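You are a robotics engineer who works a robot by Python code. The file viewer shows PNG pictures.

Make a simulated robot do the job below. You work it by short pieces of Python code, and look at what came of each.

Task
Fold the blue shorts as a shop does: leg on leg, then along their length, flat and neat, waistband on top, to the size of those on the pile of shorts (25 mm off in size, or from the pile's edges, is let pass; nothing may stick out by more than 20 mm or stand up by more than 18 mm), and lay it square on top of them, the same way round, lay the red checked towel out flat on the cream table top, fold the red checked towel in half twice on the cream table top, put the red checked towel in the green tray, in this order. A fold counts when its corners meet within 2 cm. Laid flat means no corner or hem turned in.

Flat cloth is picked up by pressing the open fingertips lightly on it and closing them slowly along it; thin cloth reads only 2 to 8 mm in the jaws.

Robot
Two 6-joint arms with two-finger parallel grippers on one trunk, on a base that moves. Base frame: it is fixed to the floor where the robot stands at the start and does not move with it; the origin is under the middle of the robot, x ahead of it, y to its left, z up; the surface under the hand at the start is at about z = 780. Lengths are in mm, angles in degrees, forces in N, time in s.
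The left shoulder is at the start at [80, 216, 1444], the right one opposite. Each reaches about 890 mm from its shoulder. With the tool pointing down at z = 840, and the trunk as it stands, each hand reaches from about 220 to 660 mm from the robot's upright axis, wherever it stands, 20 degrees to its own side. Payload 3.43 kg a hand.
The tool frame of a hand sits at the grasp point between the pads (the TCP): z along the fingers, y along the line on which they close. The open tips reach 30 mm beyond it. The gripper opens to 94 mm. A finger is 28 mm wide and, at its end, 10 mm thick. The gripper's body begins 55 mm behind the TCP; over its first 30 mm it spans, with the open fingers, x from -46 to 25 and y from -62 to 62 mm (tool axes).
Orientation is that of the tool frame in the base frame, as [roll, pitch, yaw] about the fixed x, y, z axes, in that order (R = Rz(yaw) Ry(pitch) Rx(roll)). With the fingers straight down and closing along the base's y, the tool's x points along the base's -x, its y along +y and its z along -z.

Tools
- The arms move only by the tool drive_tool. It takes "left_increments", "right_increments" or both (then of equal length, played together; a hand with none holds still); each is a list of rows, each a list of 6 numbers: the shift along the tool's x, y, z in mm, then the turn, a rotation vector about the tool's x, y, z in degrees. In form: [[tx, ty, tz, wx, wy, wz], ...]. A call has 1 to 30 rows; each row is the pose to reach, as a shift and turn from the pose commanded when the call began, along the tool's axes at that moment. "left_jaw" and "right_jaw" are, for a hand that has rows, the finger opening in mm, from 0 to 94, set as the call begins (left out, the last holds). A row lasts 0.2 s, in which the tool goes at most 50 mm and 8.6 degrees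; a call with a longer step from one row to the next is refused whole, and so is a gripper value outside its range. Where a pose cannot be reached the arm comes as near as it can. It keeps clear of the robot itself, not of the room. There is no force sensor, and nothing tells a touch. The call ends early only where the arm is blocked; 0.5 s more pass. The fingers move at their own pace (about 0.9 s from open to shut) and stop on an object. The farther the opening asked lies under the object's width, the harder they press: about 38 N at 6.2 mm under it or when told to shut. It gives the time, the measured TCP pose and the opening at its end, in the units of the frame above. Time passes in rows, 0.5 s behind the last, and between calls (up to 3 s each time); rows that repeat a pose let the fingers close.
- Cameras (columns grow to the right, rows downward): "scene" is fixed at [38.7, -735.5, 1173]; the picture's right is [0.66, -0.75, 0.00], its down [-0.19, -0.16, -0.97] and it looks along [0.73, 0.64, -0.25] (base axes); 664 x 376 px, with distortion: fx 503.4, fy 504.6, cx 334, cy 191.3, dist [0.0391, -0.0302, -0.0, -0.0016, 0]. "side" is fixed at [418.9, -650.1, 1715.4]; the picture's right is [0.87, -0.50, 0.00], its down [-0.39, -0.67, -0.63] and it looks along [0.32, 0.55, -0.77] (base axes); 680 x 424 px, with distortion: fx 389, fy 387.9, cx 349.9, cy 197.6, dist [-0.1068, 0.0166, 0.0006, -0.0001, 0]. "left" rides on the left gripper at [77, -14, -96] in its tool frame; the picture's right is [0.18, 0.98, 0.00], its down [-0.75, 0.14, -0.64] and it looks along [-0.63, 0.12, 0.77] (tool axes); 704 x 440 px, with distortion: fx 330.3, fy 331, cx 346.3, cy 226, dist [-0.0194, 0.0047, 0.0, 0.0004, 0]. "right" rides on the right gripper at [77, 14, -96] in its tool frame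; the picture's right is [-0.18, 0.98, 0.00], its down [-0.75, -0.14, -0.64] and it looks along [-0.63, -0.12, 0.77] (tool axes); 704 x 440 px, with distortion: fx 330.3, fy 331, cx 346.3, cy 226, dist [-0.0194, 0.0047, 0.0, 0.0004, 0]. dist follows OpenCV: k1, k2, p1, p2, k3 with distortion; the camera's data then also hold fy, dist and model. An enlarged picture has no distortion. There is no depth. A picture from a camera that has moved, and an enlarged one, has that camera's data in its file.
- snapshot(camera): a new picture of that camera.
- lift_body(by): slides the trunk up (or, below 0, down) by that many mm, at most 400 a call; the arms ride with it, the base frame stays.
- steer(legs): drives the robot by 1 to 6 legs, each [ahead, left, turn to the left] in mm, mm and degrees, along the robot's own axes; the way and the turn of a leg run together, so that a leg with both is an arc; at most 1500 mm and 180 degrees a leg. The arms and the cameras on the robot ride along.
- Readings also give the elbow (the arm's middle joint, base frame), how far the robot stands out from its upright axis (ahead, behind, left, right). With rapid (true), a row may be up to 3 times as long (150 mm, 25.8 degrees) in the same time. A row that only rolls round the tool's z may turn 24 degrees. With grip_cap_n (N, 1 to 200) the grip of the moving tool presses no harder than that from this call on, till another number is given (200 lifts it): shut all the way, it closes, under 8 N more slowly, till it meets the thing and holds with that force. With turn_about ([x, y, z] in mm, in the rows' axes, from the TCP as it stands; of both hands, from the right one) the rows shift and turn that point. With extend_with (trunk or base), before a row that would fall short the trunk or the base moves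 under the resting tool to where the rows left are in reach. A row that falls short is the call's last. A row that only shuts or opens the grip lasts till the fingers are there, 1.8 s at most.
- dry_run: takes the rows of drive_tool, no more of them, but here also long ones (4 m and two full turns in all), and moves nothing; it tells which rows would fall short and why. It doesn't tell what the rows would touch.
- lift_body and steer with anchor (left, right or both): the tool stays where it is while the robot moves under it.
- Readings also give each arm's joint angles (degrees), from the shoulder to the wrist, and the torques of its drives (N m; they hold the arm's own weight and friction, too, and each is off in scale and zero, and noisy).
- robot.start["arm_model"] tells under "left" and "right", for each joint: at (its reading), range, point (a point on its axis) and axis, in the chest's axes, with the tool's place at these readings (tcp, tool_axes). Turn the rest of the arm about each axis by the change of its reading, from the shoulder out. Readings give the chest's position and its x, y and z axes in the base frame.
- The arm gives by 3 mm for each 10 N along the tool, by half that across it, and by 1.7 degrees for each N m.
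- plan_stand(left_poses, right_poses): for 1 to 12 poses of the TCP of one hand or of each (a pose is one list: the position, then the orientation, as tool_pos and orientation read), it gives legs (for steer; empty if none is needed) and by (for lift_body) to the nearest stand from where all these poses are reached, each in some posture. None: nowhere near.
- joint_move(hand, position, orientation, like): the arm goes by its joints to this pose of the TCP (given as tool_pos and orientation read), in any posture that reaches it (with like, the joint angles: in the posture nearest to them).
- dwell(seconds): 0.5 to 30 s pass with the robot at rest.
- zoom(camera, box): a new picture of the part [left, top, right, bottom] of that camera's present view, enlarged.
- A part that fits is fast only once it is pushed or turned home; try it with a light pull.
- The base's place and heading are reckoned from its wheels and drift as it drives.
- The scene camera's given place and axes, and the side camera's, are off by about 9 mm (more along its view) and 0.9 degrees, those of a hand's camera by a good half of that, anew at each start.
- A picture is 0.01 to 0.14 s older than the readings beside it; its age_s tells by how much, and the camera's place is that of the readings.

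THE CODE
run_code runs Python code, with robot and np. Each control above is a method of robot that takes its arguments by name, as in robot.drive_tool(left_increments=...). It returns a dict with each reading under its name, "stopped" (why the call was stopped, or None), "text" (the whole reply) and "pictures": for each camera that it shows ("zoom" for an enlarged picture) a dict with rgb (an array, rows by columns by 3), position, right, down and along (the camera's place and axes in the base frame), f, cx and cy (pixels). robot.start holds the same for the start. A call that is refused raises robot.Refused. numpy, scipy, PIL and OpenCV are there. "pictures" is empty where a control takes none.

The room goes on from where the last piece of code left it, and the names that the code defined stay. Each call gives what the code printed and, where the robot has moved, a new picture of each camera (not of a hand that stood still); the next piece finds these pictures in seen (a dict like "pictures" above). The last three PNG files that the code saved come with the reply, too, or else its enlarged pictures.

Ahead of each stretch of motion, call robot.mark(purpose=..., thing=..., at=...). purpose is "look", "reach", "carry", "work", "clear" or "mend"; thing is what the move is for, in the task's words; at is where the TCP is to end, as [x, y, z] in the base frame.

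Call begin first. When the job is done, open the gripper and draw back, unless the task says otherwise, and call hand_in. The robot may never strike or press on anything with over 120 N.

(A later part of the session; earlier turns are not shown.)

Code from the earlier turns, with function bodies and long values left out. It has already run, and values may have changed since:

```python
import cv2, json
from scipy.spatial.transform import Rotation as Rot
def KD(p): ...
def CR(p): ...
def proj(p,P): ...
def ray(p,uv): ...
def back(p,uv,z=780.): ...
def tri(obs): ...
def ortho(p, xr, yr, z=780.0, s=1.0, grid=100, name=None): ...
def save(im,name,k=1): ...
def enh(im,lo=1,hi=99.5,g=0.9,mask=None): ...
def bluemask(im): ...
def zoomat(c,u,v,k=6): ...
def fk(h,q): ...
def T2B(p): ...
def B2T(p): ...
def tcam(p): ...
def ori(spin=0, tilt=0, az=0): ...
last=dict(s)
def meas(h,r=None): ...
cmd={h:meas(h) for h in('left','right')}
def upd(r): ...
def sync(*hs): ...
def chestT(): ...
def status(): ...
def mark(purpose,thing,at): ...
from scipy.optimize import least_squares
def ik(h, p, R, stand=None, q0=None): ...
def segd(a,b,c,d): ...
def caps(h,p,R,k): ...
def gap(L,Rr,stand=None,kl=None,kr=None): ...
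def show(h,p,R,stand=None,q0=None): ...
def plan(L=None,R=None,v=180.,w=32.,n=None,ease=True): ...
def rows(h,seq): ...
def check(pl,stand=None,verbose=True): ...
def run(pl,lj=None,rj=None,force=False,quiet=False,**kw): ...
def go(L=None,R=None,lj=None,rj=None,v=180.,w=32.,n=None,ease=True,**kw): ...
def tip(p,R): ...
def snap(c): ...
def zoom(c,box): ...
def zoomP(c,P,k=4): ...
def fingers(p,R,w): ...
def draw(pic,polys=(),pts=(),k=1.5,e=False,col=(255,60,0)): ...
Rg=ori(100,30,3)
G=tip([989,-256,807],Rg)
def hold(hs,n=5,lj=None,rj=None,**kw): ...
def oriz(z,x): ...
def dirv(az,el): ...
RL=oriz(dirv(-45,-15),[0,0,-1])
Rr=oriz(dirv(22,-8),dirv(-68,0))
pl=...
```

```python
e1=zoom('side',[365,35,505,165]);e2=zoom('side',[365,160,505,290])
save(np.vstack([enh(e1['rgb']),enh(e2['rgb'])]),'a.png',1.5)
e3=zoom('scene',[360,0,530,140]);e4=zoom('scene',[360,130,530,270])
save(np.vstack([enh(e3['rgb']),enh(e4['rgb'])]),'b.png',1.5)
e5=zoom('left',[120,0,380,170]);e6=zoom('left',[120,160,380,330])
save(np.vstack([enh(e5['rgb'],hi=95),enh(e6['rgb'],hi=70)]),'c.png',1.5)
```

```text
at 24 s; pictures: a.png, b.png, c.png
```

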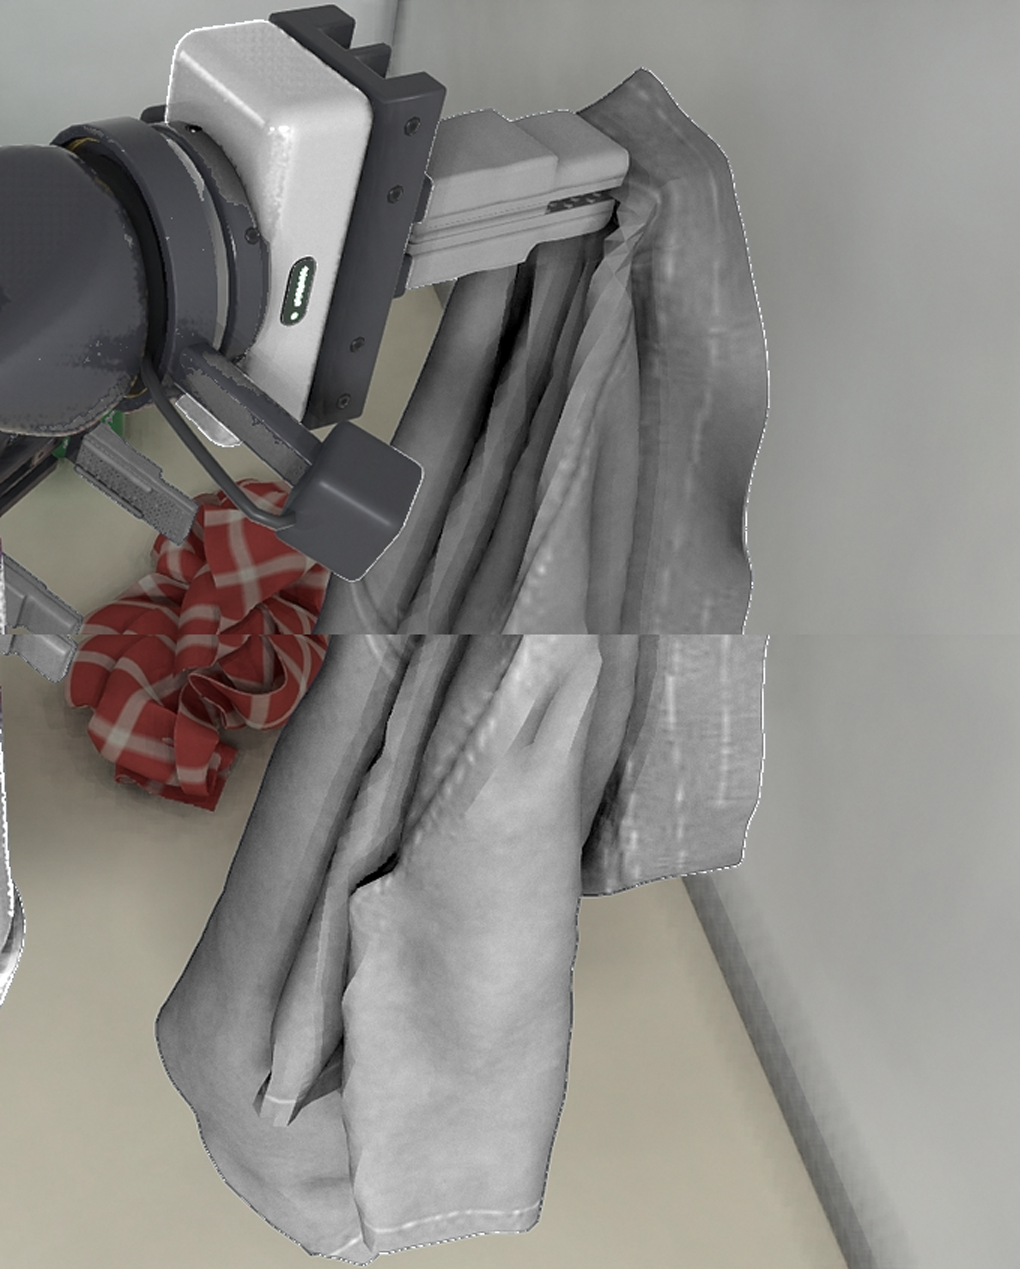

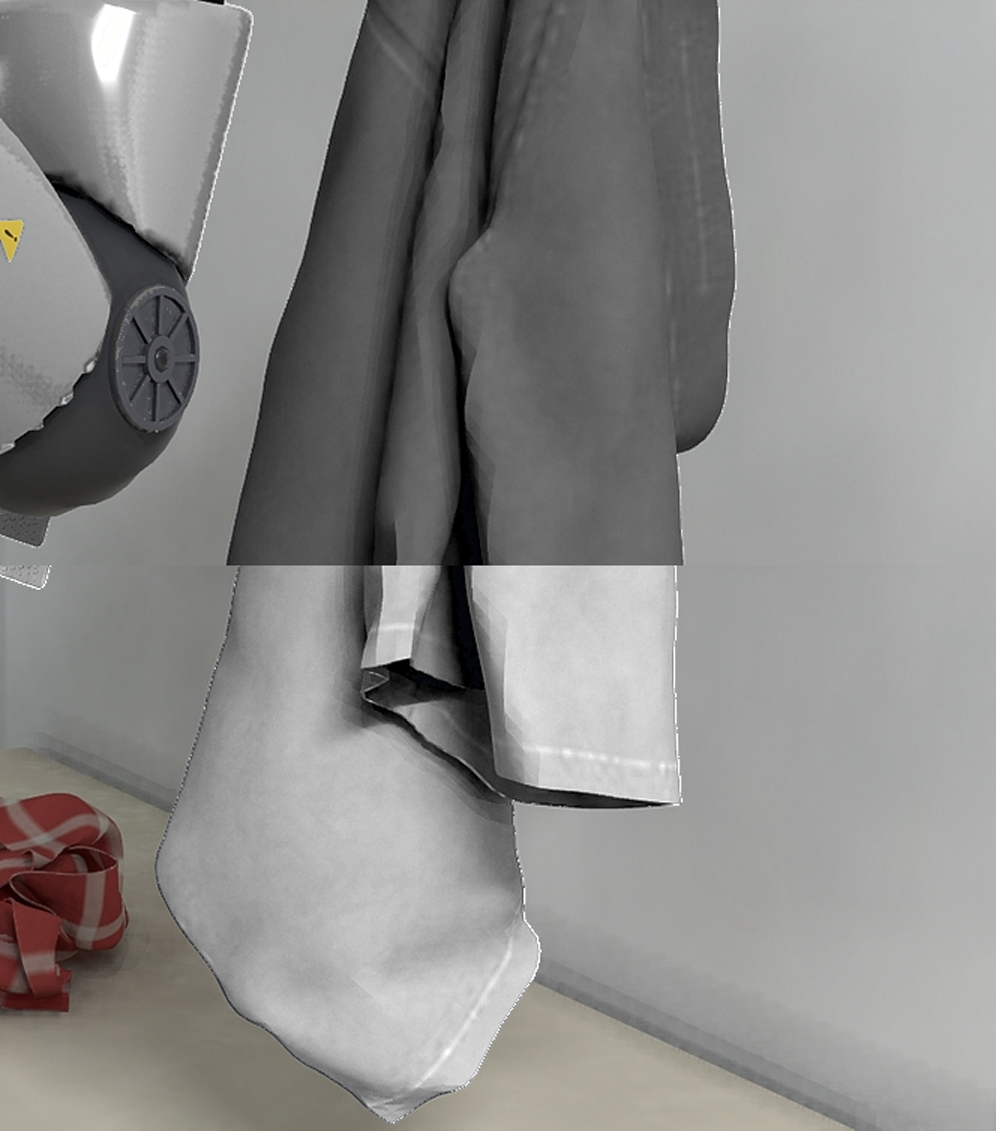

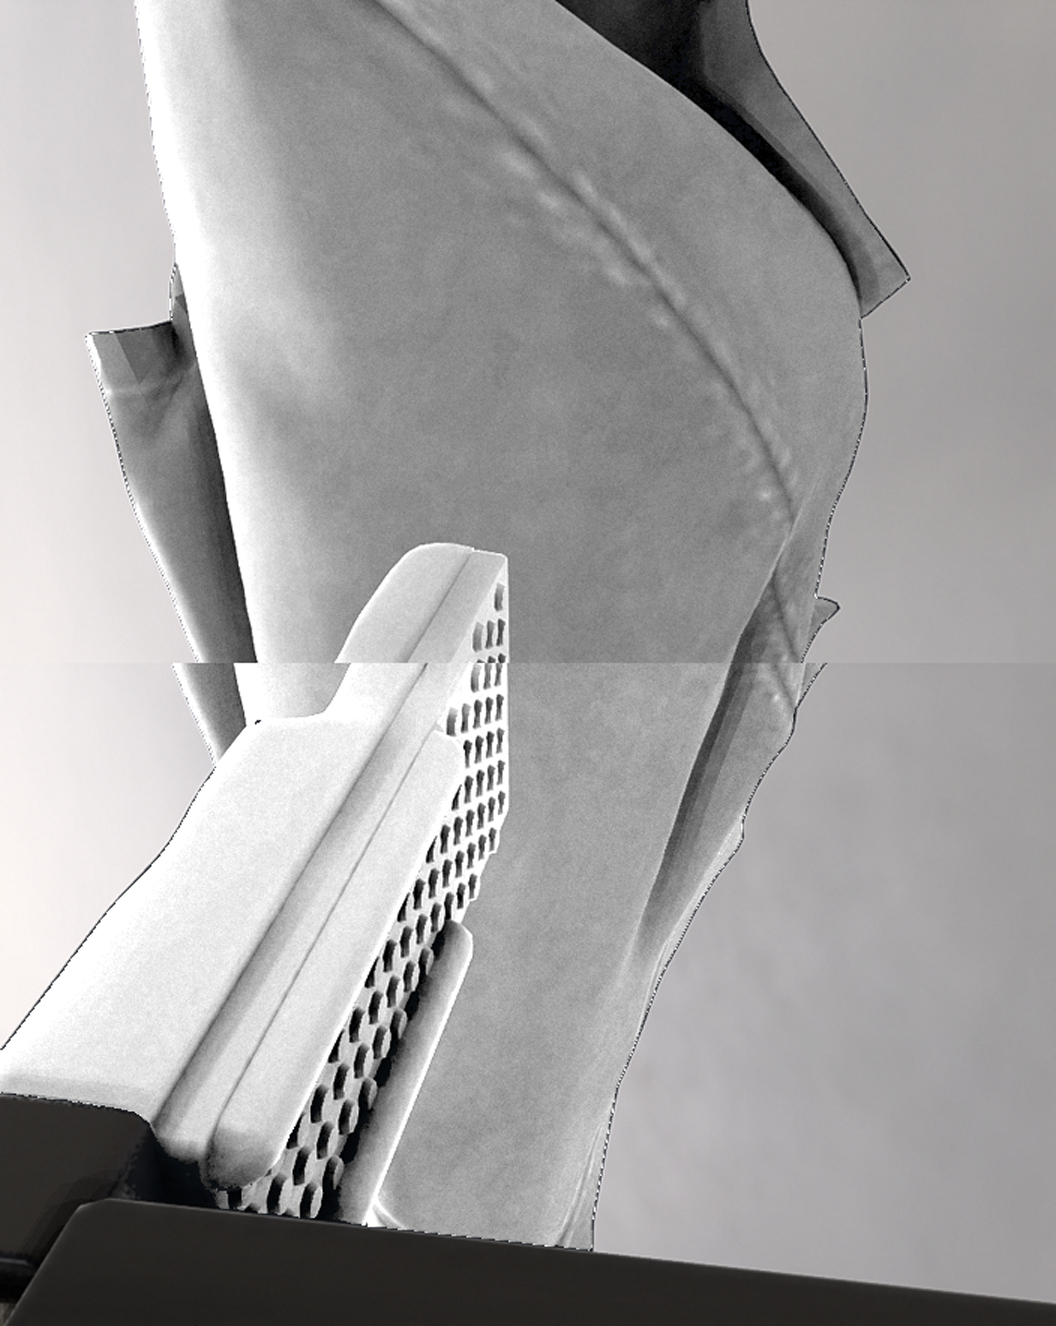

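```python
print('band bottom',tri([(e2,(742/1.5,(862-635)/1.5)),(e5,(838/1.5,606/1.5))]),tri([(e2,(742/1.5,(862-635)/1.5)),(e3,(722/1.5,415/1.5))]))
print('hem corner',tri([(e2,(538/1.5,(1229-635)/1.5)),(e4,(681/1.5,(802-565)/1.5)),(e5,(908/1.5,278/1.5))]))
print('hem corner2',tri([(e2,(258/1.5,(1112-635)/1.5)),(e4,(362/1.5,(668-565)/1.5))]))
print('low',tri([(e2,(362/1.5,(1263-635)/1.5)),(e4,(393/1.5,(1121-565)/1.5))]))
p,R=meas('right')
print('fingertip corner',p+R@[14,-11,30],p+R@[14,11,30],proj(e1,p+R@[14,-11,30])*1.5)
for az in(100,110,120):
    show('right',[700,-70,1420],oriz(dirv(az,-5),dirv(az-90,0)))
show('left',[690,190,1090],oriz(dirv(-80,-5),[0,0,-1]))
```

```text
band bottom (array([ 974.4,    0.3, 1104.4]), [11.1, 11.1]) (array([ 964.7,  -10.2, 1104.5]), [2.3, 2.3])
hem corner (array([935. , -31.3, 961. ]), [73.6, 0.9, 73.6])
hem corner2 (array([ 751.1,  -59.5, 1037.6]), [5.1, 5.1])
low (array([814.1, -29. , 832. ]), [18.6, 18.6])
fingertip corner [ 835.5  -20.4 1444.3] [ 832.5  -21.7 1422.6] [618.5 142.9]
right [ 700  -70 1420] q [   3.   55.    0.  107.  101.  -99. -107.] margin 16(j6) D 464 elbow z 1146 OK
right [ 700  -70 1420] q [   2.   58.    0.  100.  108. -103. -112.] margin 12(j6) D 497 elbow z 1160 OK
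right [ 700  -70 1420] q [   0.   60.    0.   92.  115. -108. -115.] margin 7(j6) D 528 elbow z 1175 OK
left [ 690  190 1090] q [  29.   15.    0.  105.   95. -109.  -60.] margin 6(j6) D 473 elbow z 982 OK
at 24 s; pictures: none, as the robot has not moved
```

```python
Rr=oriz(dirv(106,-3),dirv(16,0));RL=oriz(dirv(-68,-3),[0,0,-1])
pl=plan(R=[tip([735,-75,1420],Rr)],L=[([690,210,1085],RL)],w=32)
mark('reach','blue shorts',[690,210,1085])
run(pl)
```

```text
left rows 15 margin 14 (j6 row 14) Dmax 452 elbow zmin 967 dq 2 q end [  33.    9.    0.  110.   93. -101.  -61.]
right rows 15 margin 12 (j6 row 14) Dmax 527 elbow zmin 1140 dq 10 q end [   6.   60.    0.   92.  108. -103. -117.]
arm gap 273 row 0
left [ 691.3  209.9 1085.1] err [ 1.3 -0.1  0.1] ang 0.3 w 94.1 q [33.3, 9.5, 0.0, 110.1, 92.9, -101.5, -60.2]
right [ 746.  -103.8 1419.8] err [ 2.7 -0.  -1.8] ang 0.2 w 2.3 q [6.1, 59.3, 0.0, 91.9, 108.1, -103.2, -117.2]
chest [ 207.   -30.  1323.1] hdg 0.0 t 28.8 stopped None
at 29 s; pictures: scene, right, left, side
```

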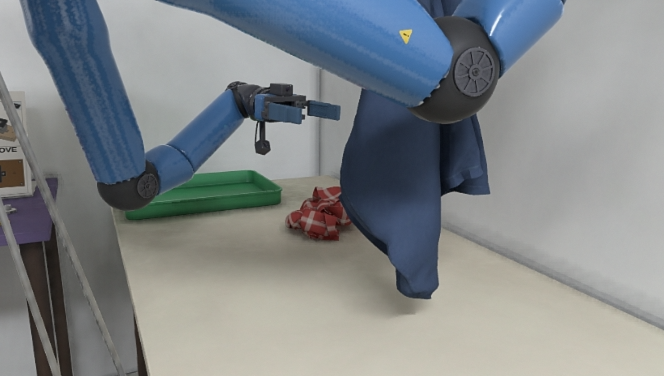

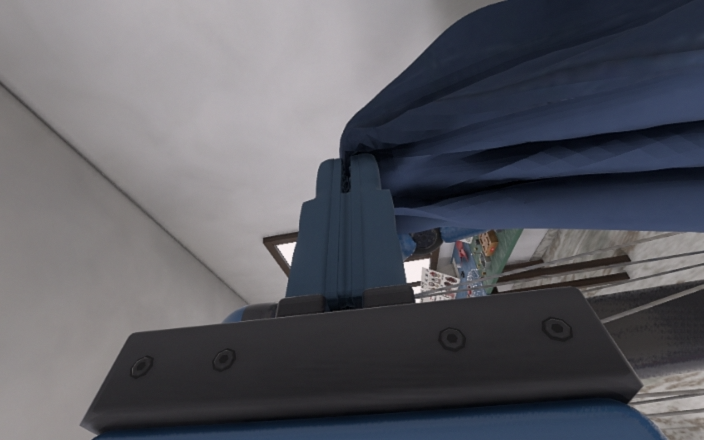

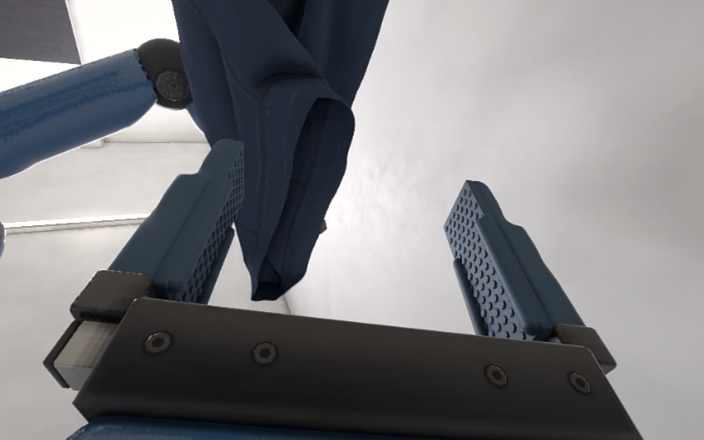

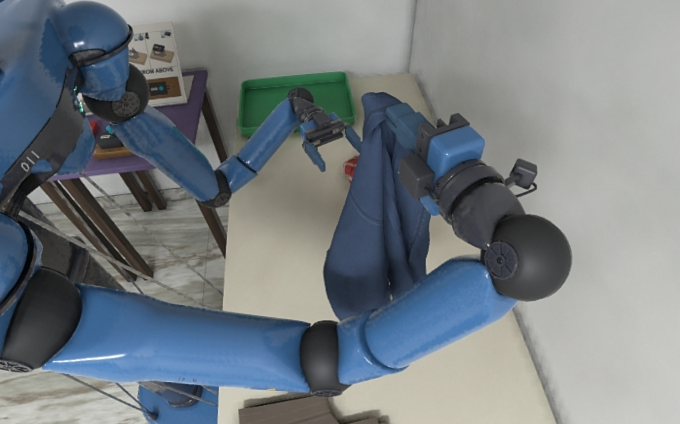

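```python
f1=zoom('left',[200,20,380,170]);save(enh(f1['rgb'],hi=90),'a.png',1.7)
f2=zoom('left',[200,150,380,310]);save(enh(f2['rgb'],hi=70),'b.png',1.7)
f3=zoom('side',[330,80,440,200]);save(enh(f3['rgb'],hi=80),'c.png',1.6)
```

```text
at 34 s; pictures: a.png, b.png, c.png
```

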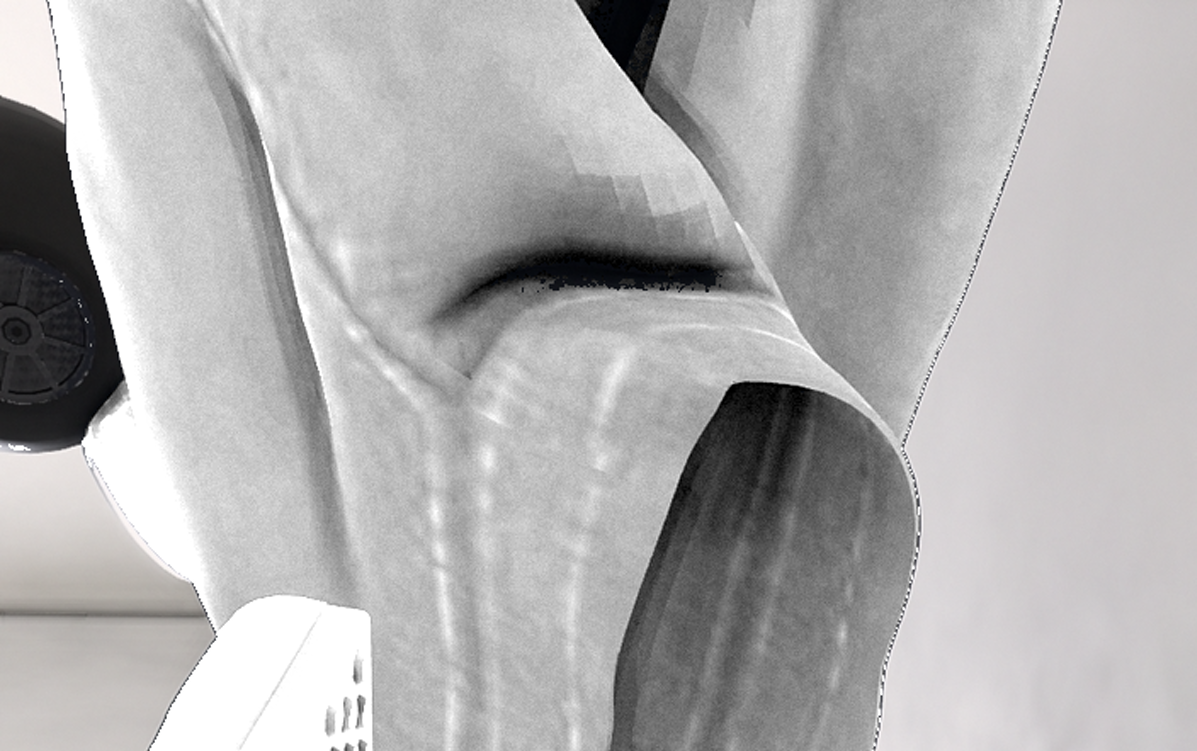

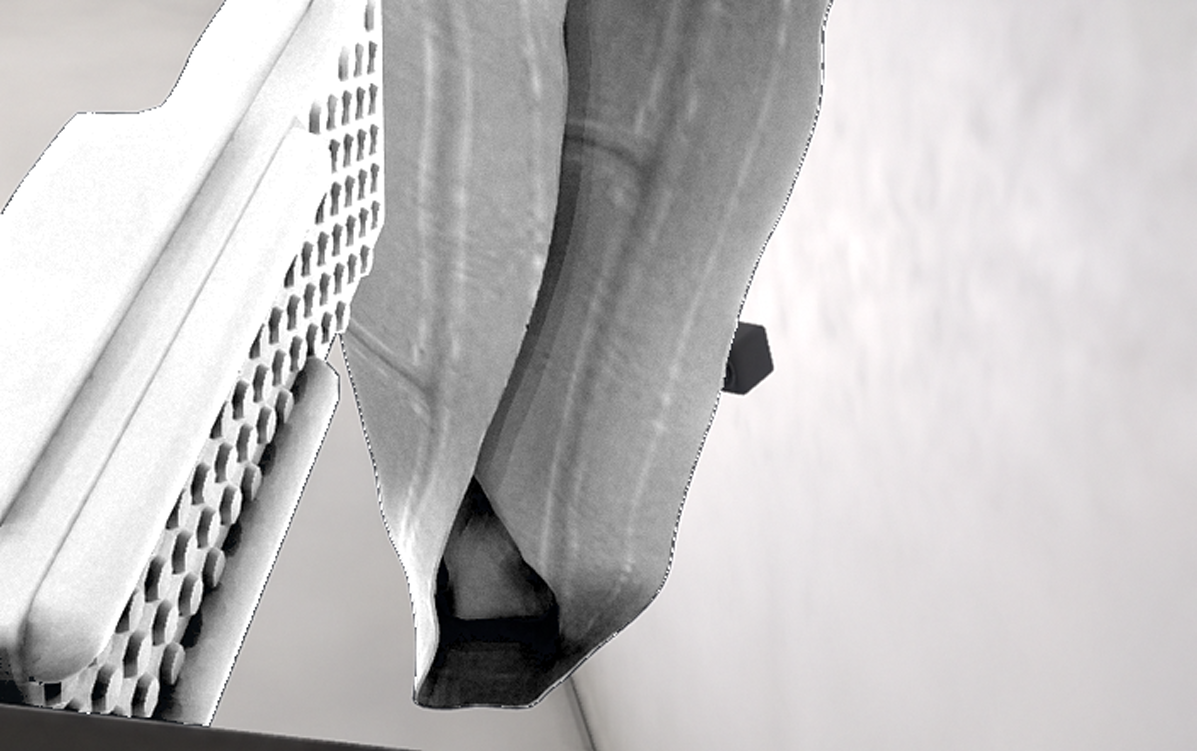

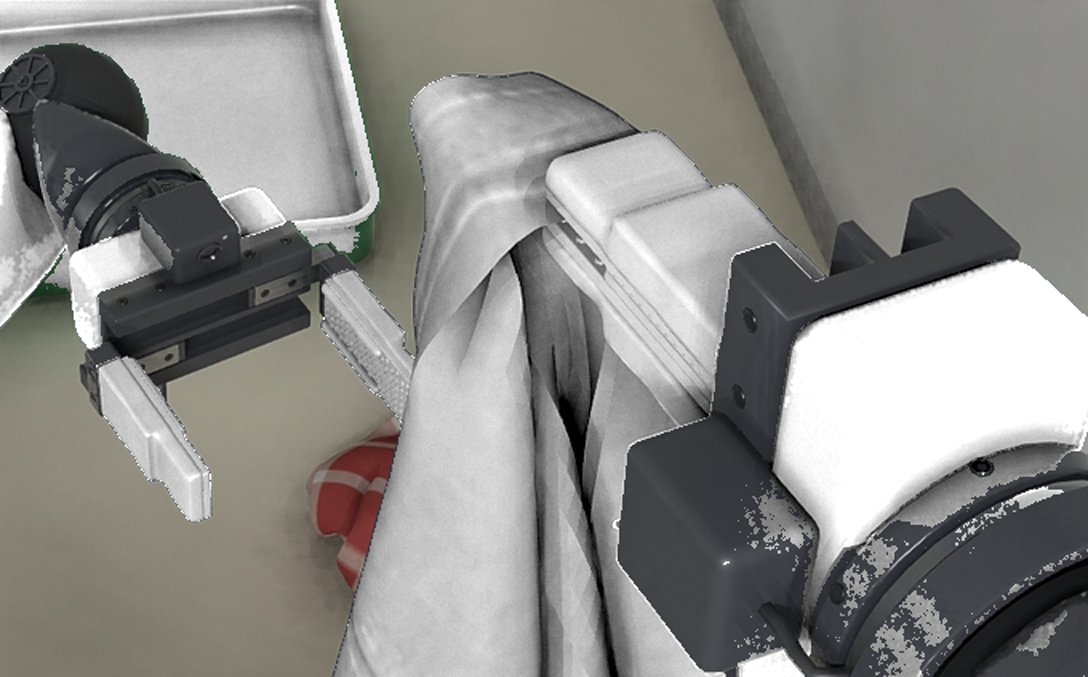

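```python
p0_,R0_=np.array([801.3,-19.2,1437.8]),oriz(dirv(22,-8),dirv(-68,0))
p1_,R1_=meas('right')
t0=p0_+30*R0_[:,2];t1=p1_+30*R1_[:,2]
bb=t1+Rot.from_euler('z',84,degrees=True).apply(np.array([967,-8,1104])-t0);print('pred band bottom',bb,proj(f1,bb)*1.7)
def atdist(pic,uv,P):
    d=ray(pic,uv)[0];return pic['position']+d*((np.array(P)-pic['position'])@d)
for nm,uv in dict(kink=(735,383),farcorner=(905,455),seamedge=(690,462),seamband=(468,385)).items():
    d=ray(f1,np.array(uv)/1.7)[0]
    print(nm,[np.round(f1['position']+d*(v-f1['position'][1])/d[1]) for v in(70,55,40,10)])
```

```text
pred band bottom [ 752.1   62.4 1088.6] [878.5 410.9]
kink [array([ 725.,   70., 1084.]), array([ 731.,   55., 1088.]), array([ 737.,   40., 1093.]), array([ 748.,   10., 1102.])]
farcorner [array([ 754.,   70., 1093.]), array([ 762.,   55., 1098.]), array([ 769.,   40., 1103.]), array([ 784.,   10., 1113.])]
seamedge [array([ 720.,   70., 1095.]), array([ 725.,   55., 1101.]), array([ 731.,   40., 1106.]), array([ 741.,   10., 1117.])]
seamband [array([ 687.,   70., 1087.]), array([ 691.,   55., 1091.]), array([ 694.,   40., 1096.]), array([ 700.,   10., 1105.])]
at 34 s; pictures: none, as the robot has not moved
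```

```python
pl_=snap('left');p,R=meas('left')
F=fingers(p,R,last['left_width'])
za=zoomat('left',235,165,6);zb=zoomat('left',470,205,6)
save(np.vstack([draw(za,F,k=1.2),draw(zb,F,k=1.2)]),'a.png')
pr_=snap('right');p,R=meas('right')
F=fingers(p,R,last['right_width'])
zc=zoomat('right',347,175,6);save(draw(zc,F,k=1.2),'b.png')
for az in(-85,-90,-95):
    for el in(0,8): show('left',*tip([722,35,1102],oriz(dirv(az,el),[0.3,0,-1])))
```

```text
left [ 719.   65. 1102.] q [ 11.  15.   0. 104.  93. -96. -78.] margin 19(j6) D 478 elbow z 982 OK
left [ 719.   65. 1098.] q [ 11.  13.   0. 100. 100. -92. -83.] margin 23(j6) D 493 elbow z 978 OK
left [ 722.   65. 1102.] q [  11.   18.    0.  100.   95. -100.  -79.] margin 15(j6) D 496 elbow z 989 OK
left [ 722.   65. 1098.] q [ 11.  16.   0.  96. 101. -97. -83.] margin 18(j6) D 511 elbow z 985 OK
left [ 725.   65. 1102.] q [  10.   21.    0.   95.   97. -104.  -80.] margin 11(j6) D 514 elbow z 997 OK
left [ 725.   65. 1098.] q [  10.   19.    0.   92.  103. -101.  -84.] margin 14(j6) D 528 elbow z 992 OK
at 37 s; pictures: a.png, b.png
```

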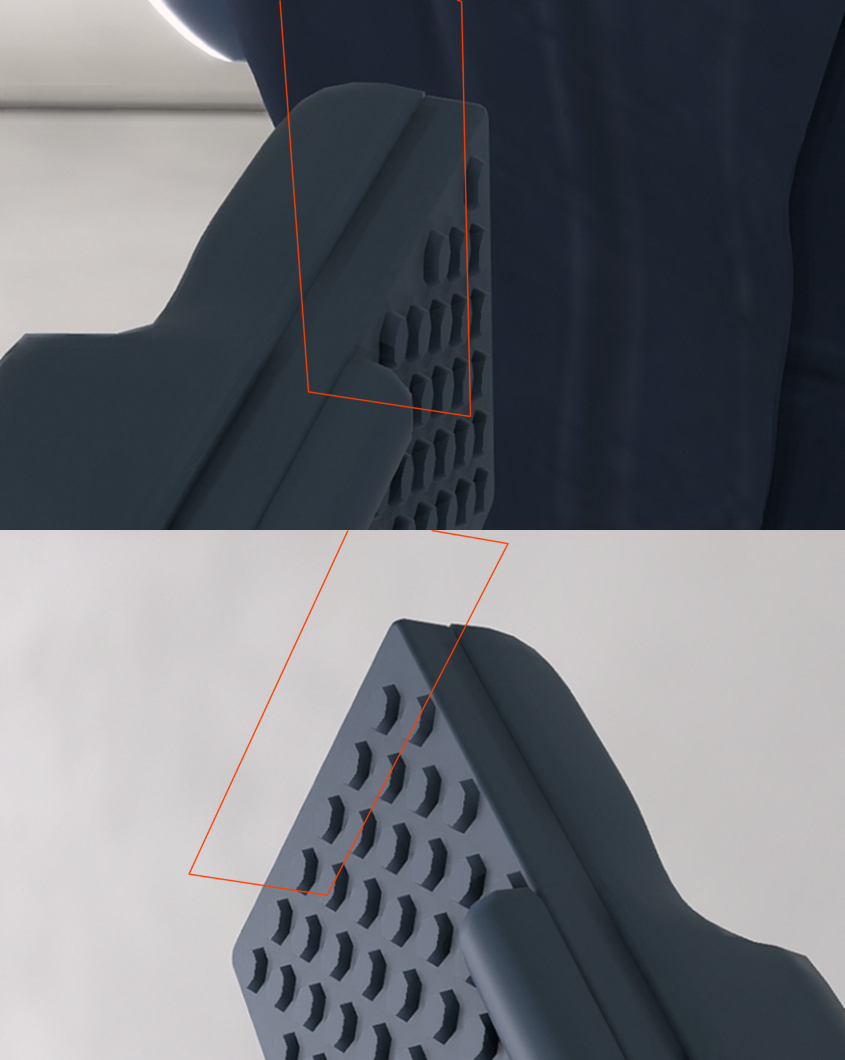

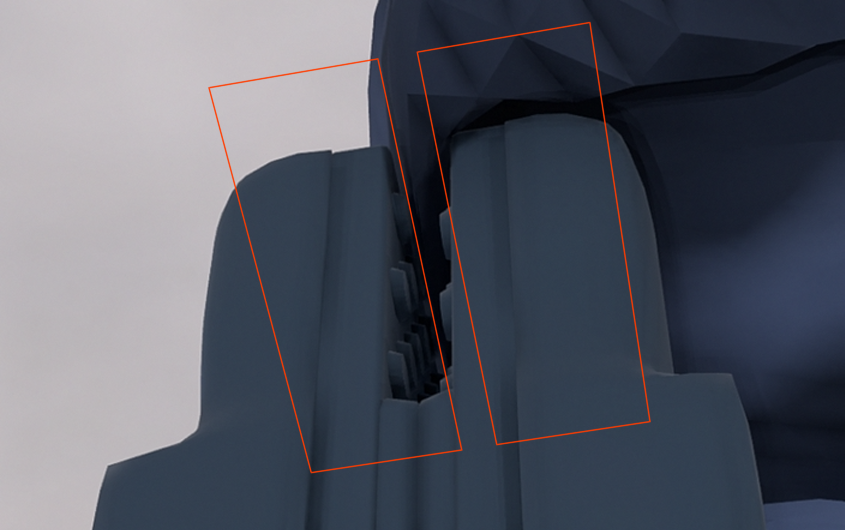

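```python
p,R=meas('left');w=last['left_width']/2
obs=[(za,(487/1.2,105/1.2),[14,-w,30]),(za,(494/1.2,500/1.2),[-14,-w,30]),(zb,(398/1.2,90/1.2),[14,w,30]),(zb,(233/1.2,428/1.2),[-14,w,30])]
def res(x): return np.concatenate([proj(pic,p+R@(np.array(P)+x))-uv for pic,uv,P in obs])/6
o=least_squares(res,np.zeros(3));print(o.x,res(o.x));offL=o.x.copy()
RL=oriz(dirv(-92,3),[0,0,-1]);RL=Rot.from_rotvec(RL[:,2]*np.radians(12)).as_matrix()@RL
print(RL.round(2).tolist())
pre=tip([716,105,1106],RL)
F=fingers(*tip([716,60,1106],RL),46);print(F)
go(L=[pre],lj=46,v=130)
g1=zoom('left',[200,20,500,260]);p,R=meas('left');save(draw(g1,fingers(p+R@offL+45*R[:,2],R,46),e=True),'a.png')
```

```text
[-3.   2.7 -5.3] [ 0.3 -0.6  0.1  1.3  0.2 -1.1 -0.7  0.6]
[[0.21, 0.98, -0.03], [-0.06, -0.02, -1.0], [-0.98, 0.21, 0.05]]
[array([[ 690.6,   61.4, 1114.9],
       [ 696.4,   59.7, 1087.5],
       [ 686.6,   59.9, 1085.5],
       [ 680.8,   61.6, 1112.8]]), array([[ 735.6,   60.3, 1124.5],
       [ 741.4,   58.6, 1097.1],
       [ 751.2,   58.4, 1099.2],
       [ 745.4,   60.1, 1126.5]])]
left rows 6 margin 7 (j6 row 5) Dmax 518 elbow zmin 974 dq 3 q end [  19.   20.    0.   94.  102. -108.  -75.]
arm gap 301 row 0
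left [ 716.7  135.5 1105.6] err [-0.3  0.5  1.2] ang 0.2 w 45.8 q [19.4, 20.1, 0.0, 94.5, 102.2, -108.2, -74.7]
right [ 746.  -103.8 1419.8] err [ 2.7 -0.  -1.8] ang 0.2 w 2.3 q [6.1, 59.3, 0.0, 91.9, 108.1, -103.2, -117.2]
chest [ 207.   -30.2 1323.1] hdg 0.0 t 38.2 stopped None
at 39 s; pictures: scene, left, side, a.png
```

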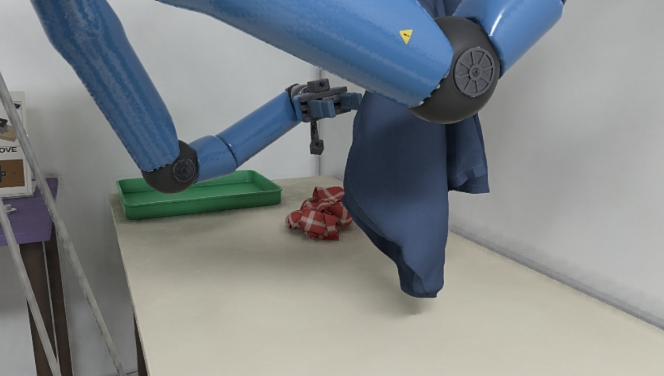

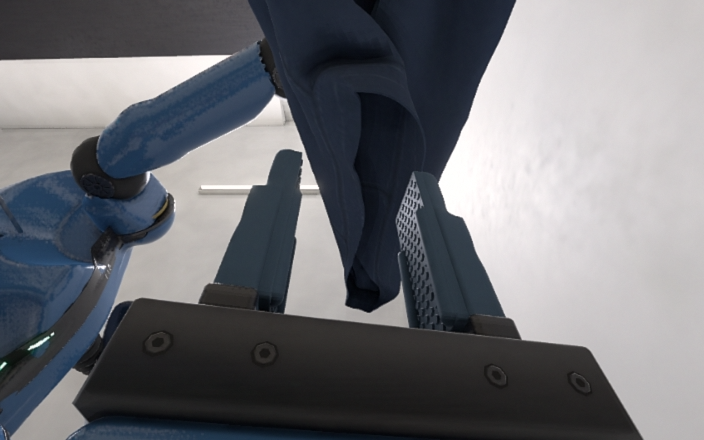

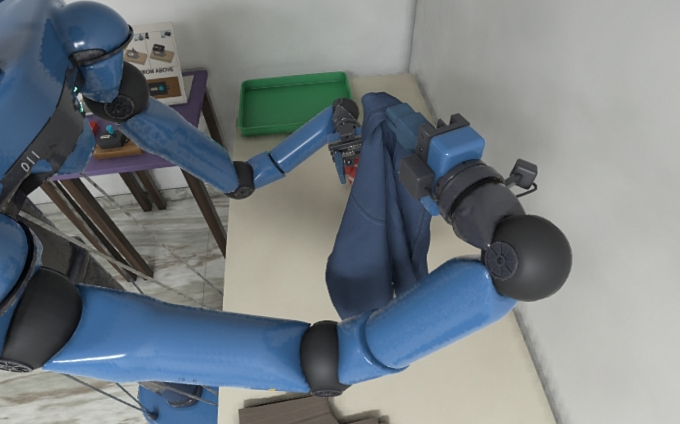

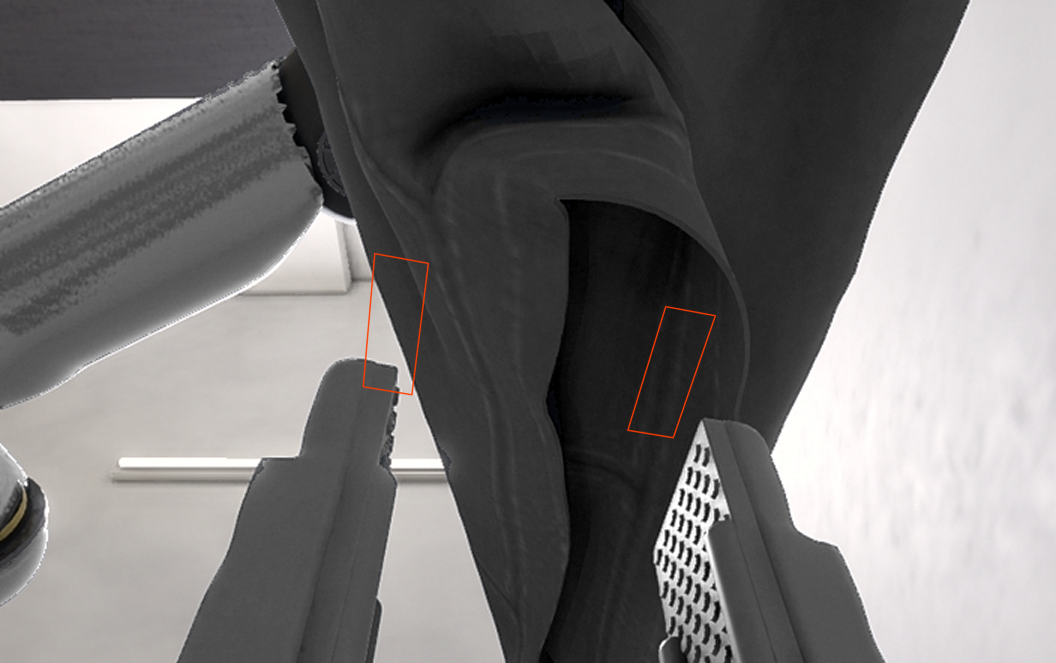

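```python
g2=zoom('left',[270,40,450,190]);p,R=meas('left');save(draw(g2,fingers(p+R@offL+50*R[:,2],R,46),e=True,k=1.7),'a.png')
def E2(im,lo,hi):
    g=cv2.cvtColor(im,cv2.COLOR_RGB2GRAY).astype(float);return (np.clip((g-lo)/(hi-lo),0,1)*255).astype(np.uint8)
save(E2(g2['rgb'],15,60),'b.png',1.7)
```

```text
at 40 s; pictures: a.png, b.png
```

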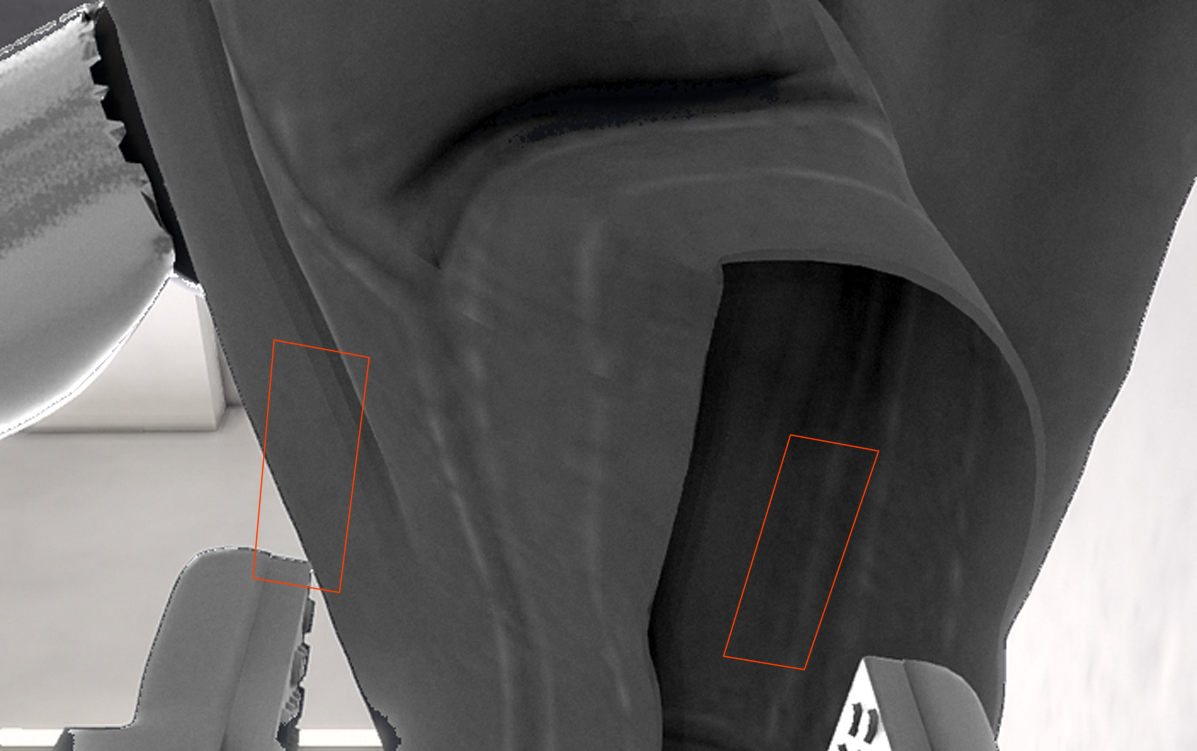

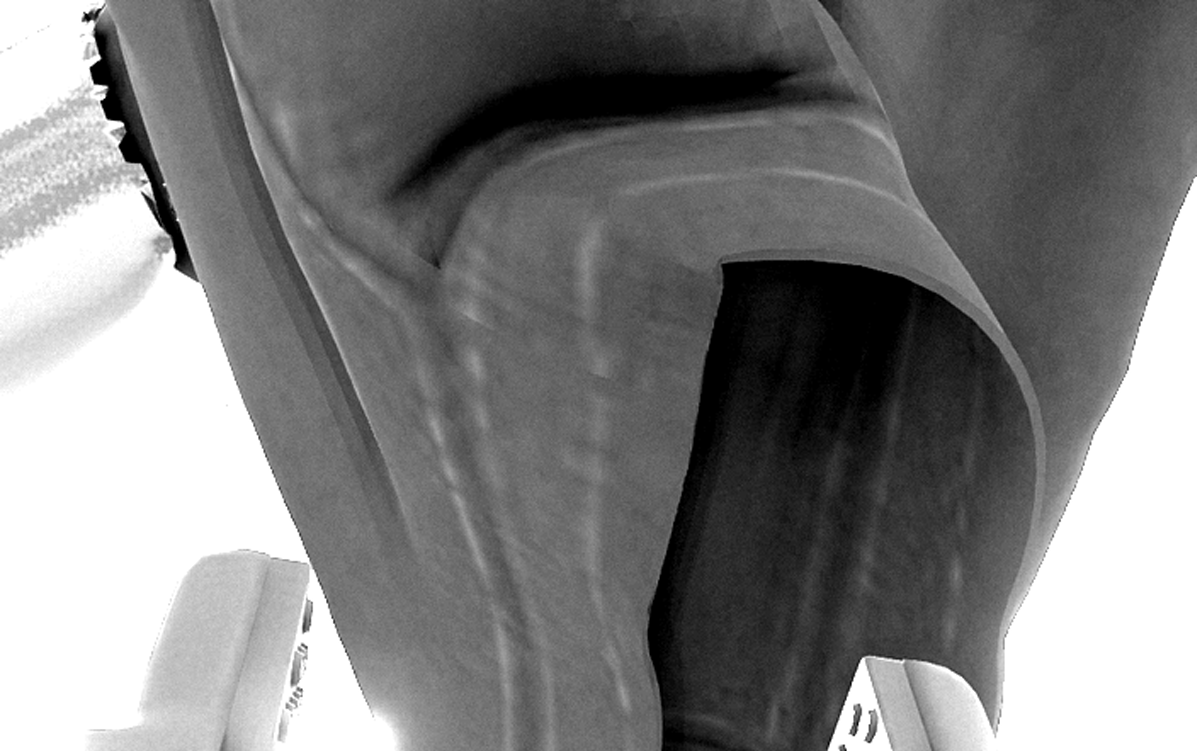

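```python
RLa=oriz(dirv(-68,-3),[0,0,-1])
def corr(pic,R,off): 
    q=dict(pic);q['position']=pic['position']-R@off;return q
f1c=corr(f1,RLa,offL);g2c=corr(g2,RL,offL)
for nm,(u1,u2) in dict(kink=((735,383),(721,263)),junction=((468,380),(440,268))).items():
    print(nm,tri([(f1,np.array(u1)/1.7),(g2,np.array(u2)/1.7)]),tri([(f1c,np.array(u1)/1.7),(g2c,np.array(u2)/1.7)]))
for nm,uv in dict(kink=(721,263),seamedge=(708,360),junction=(440,275),far=(1040,470)).items():
    d=ray(g2c,np.array(uv)/1.7)[0]
    print(nm,[np.round(g2c['position']+d*(v-g2c['position'][1])/d[1]) for v in(70,55,40,25,10)])
```

```text
kink (array([ 733.9,   47. , 1090.5]), [0.1, 0.1]) (array([ 731.3,   46.2, 1085.6]), [0.2, 0.2])
junction (array([ 699.7,   11.6, 1104.2]), [0.1, 0.1]) (array([ 698. ,   11. , 1099.2]), [0.0, 0.0])
kink [array([ 730.,   70., 1076.]), array([ 731.,   55., 1082.]), array([ 732.,   40., 1088.]), array([ 733.,   25., 1093.]), array([ 734.,   10., 1099.])]
seamedge [array([ 729.,   70., 1085.]), array([ 730.,   55., 1092.]), array([ 731.,   40., 1099.]), array([ 732.,   25., 1105.]), array([ 733.,   10., 1112.])]
junction [array([ 704.,   70., 1077.]), array([ 702.,   55., 1083.]), array([ 701.,   40., 1089.]), array([ 699.,   25., 1095.]), array([ 698.,   10., 1100.])]
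far [array([ 762.,   70., 1097.]), array([ 767.,   55., 1105.]), array([ 771.,   40., 1112.]), array([ 775.,   25., 1120.]), array([ 780.,   10., 1128.])]
at 40 s; pictures: none, as the robot has not moved
```

```python
def roll(R,a): return Rot.from_rotvec(R[:,2]*np.radians(a)).as_matrix()@R
RL2=roll(oriz(dirv(-100,4),[0,0,-1]),20)
Ga=tip([721,52,1099],RL2);Gb=tip([714,21,1099],RL2)
print(fingers(*Ga,54)[1],fingers(*Gb,54))
mark('reach','blue shorts',Gb[0])
go(L=[Ga,Gb],lj=54,v=100,w=20)
g3=zoom('left',[240,40,480,260]);save(E2(g3['rgb'],10,90),'a.png',1.5)
```

```text
[[ 741.5   50.  1121.3]
 [ 750.7   46.5 1095.1]
 [ 759.9   45.1 1098.5]
 [ 750.8   48.6 1124.7]] [array([[ 684.3,   26.5, 1102.9],
       [ 693.5,   23. , 1076.7],
       [ 684.2,   24.4, 1073.3],
       [ 675.1,   27.9, 1099.5]]), array([[ 734.5,   19. , 1121.3],
       [ 743.7,   15.5, 1095.1],
       [ 752.9,   14.1, 1098.5],
       [ 743.8,   17.6, 1124.7]])]
left rows 6 margin 7 (j6 row 2) Dmax 539 elbow zmin 998 dq 4 q end [   8.   21.    0.   91.  101. -105.  -86.]
arm gap 252 row 5
left [ 720.3   50.  1097.2] err [ 1.1 -0.5  0.3] ang 0.4 w 54.2 q [8.1, 20.8, 0.0, 91.5, 100.6, -105.0, -85.5]
right [ 746.  -103.7 1419.8] err [ 2.7  0.1 -1.8] ang 0.2 w 2.3 q [6.1, 59.3, 0.0, 91.9, 108.1, -103.2, -117.2]
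chest [ 206.9  -30.  1323.1] hdg 0.0 t 41.6 stopped None
at 42 s; pictures: scene, left, side, a.png
```

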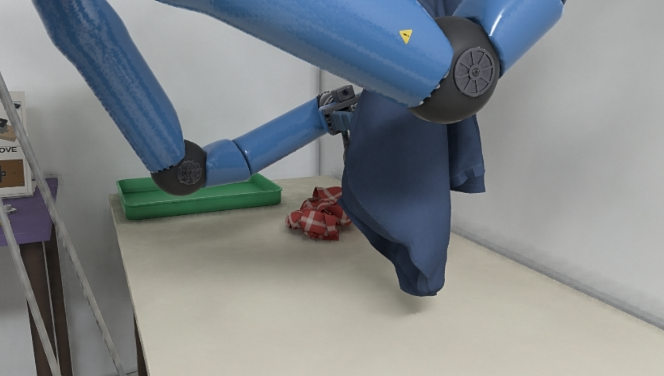

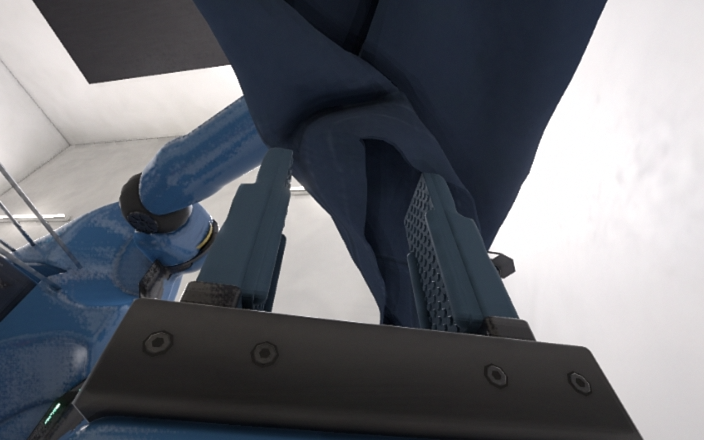

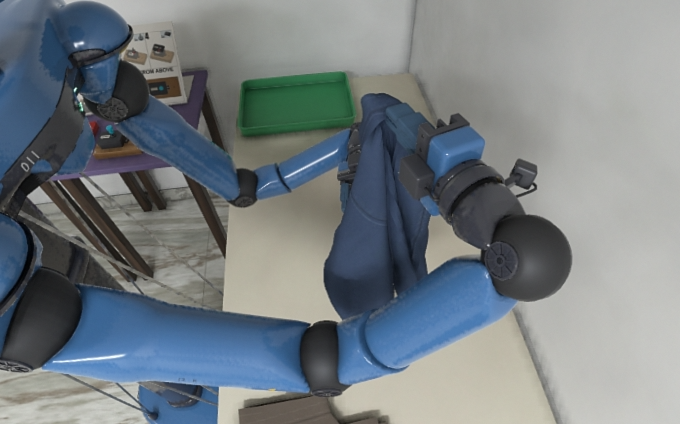

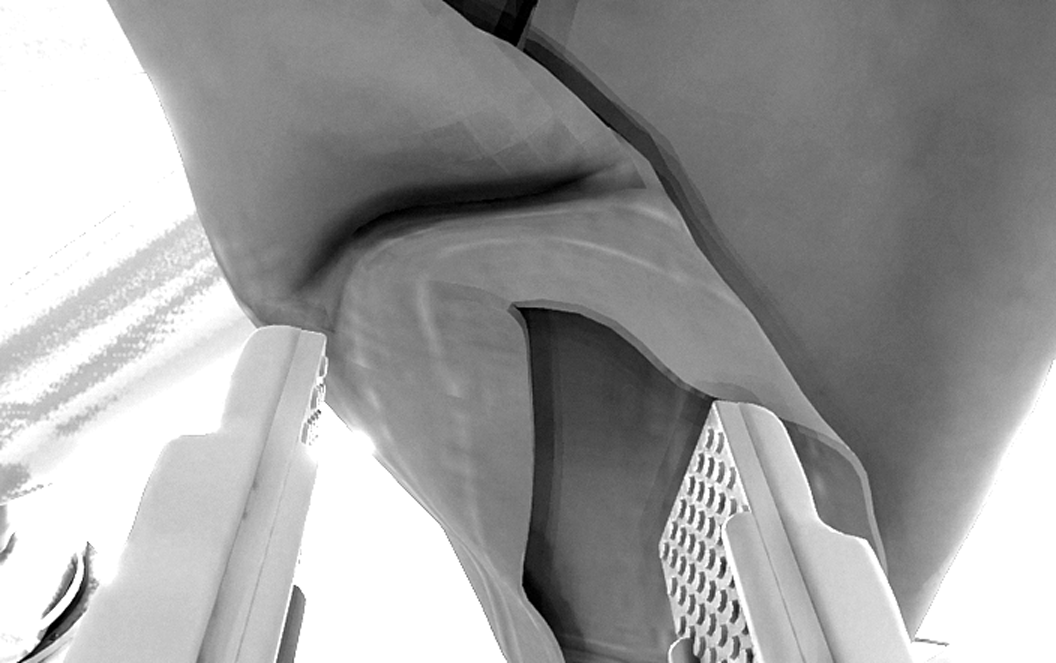

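```python
mark('mend','blue shorts',Gb[0]+[-7,0,11])
go(L=[(Gb[0]+[-7,3,12],RL2)],n=2)
g3=zoom('left',[240,40,480,260]);save(E2(g3['rgb'],10,90),'a.png',1.5)
```

```text
left rows 2 margin 10 (j6 row 0) Dmax 525 elbow zmin 997 dq 1 q end [   9.   21.    0.   94.  102. -105.  -83.]
arm gap 251 row 1
left [ 712.6   53.8 1109.3] err [0.4 0.3 0.4] ang 0.4 w 54.2 q [8.6, 20.5, 0.0, 94.3, 101.4, -104.9, -82.9]
right [ 745.9 -103.8 1419.8] err [ 2.7 -0.  -1.8] ang 0.2 w 2.3 q [6.1, 59.3, 0.0, 91.9, 108.1, -103.2, -117.2]
chest [ 206.8  -30.1 1323.1] hdg 0.0 t 43.5 stopped None
at 44 s; pictures: scene, left, side, a.png
```

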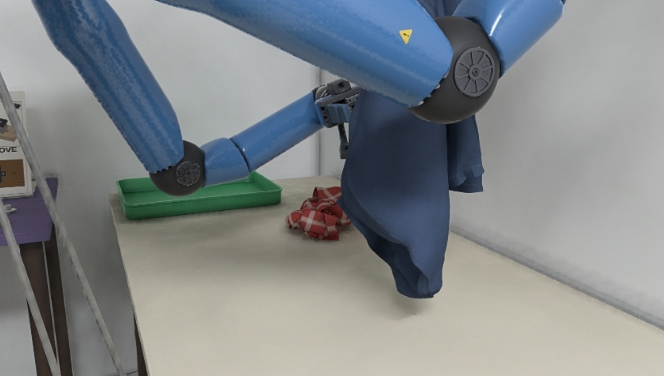

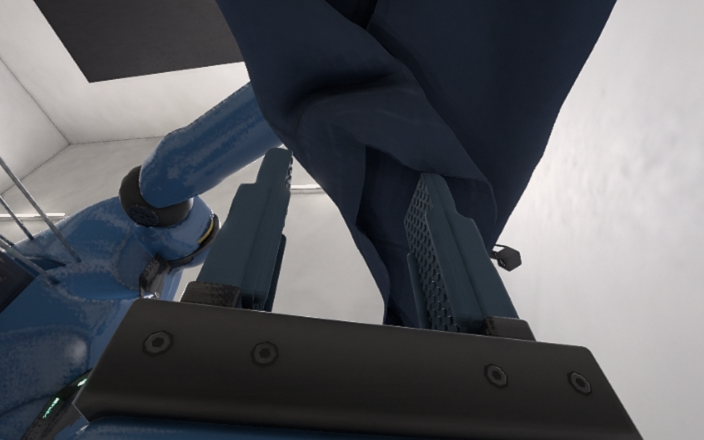

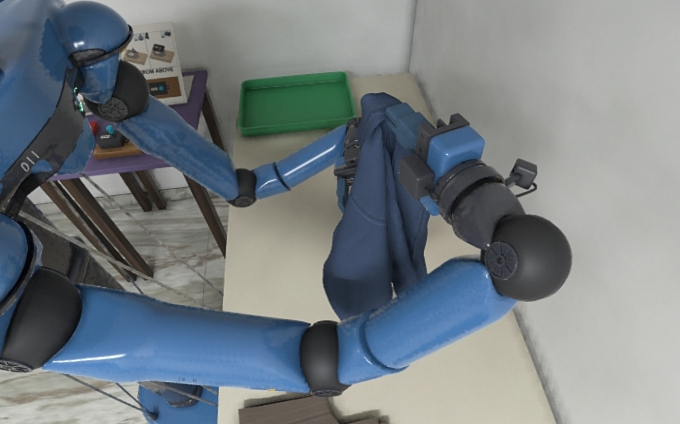

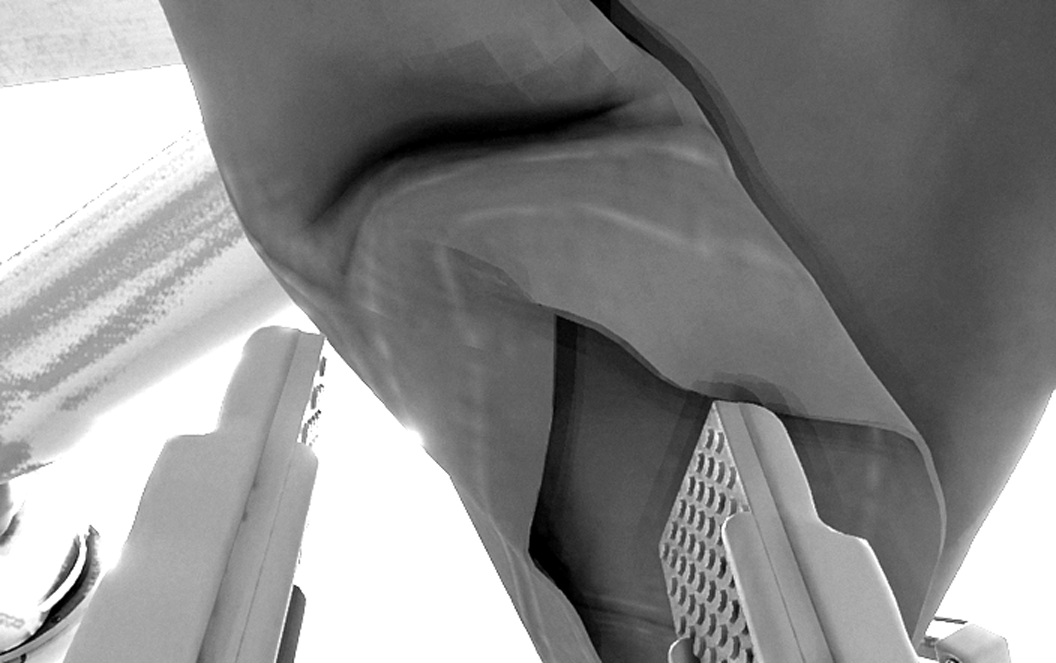

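```python
Gc=tip([716,62,1117],RL2)
mark('mend','blue shorts',Gc[0])
go(L=[(cmd['left'][0]+[0,25,-3],RL2),Gc],v=100)
robot.dwell(seconds=1.0)
g3=zoom('left',[240,40,480,260]);p,R=meas('left');save(draw(g3,fingers(p+R@offL+16*R[:,2],R,54),e=True),'a.png')
```

```text
left rows 4 margin 6 (j6 row 3) Dmax 531 elbow zmin 997 dq 2 q end [  13.   23.    0.   91.  104. -109.  -83.]
arm gap 260 row 0
left [ 722.1   92.2 1116.3] err [0.9 0.8 1.4] ang 0.3 w 54.2 q [13.0, 23.2, 0.0, 91.3, 103.5, -108.9, -82.4]
right [ 746.1 -103.8 1419.7] err [ 2.8  0.  -1.9] ang 0.2 w 2.3 q [6.1, 59.3, 0.0, 91.9, 108.1, -103.2, -117.2]
chest [ 207.2  -30.1 1323.1] hdg 0.0 t 45.1 stopped None
at 47 s; pictures: scene, left, side, a.png
```

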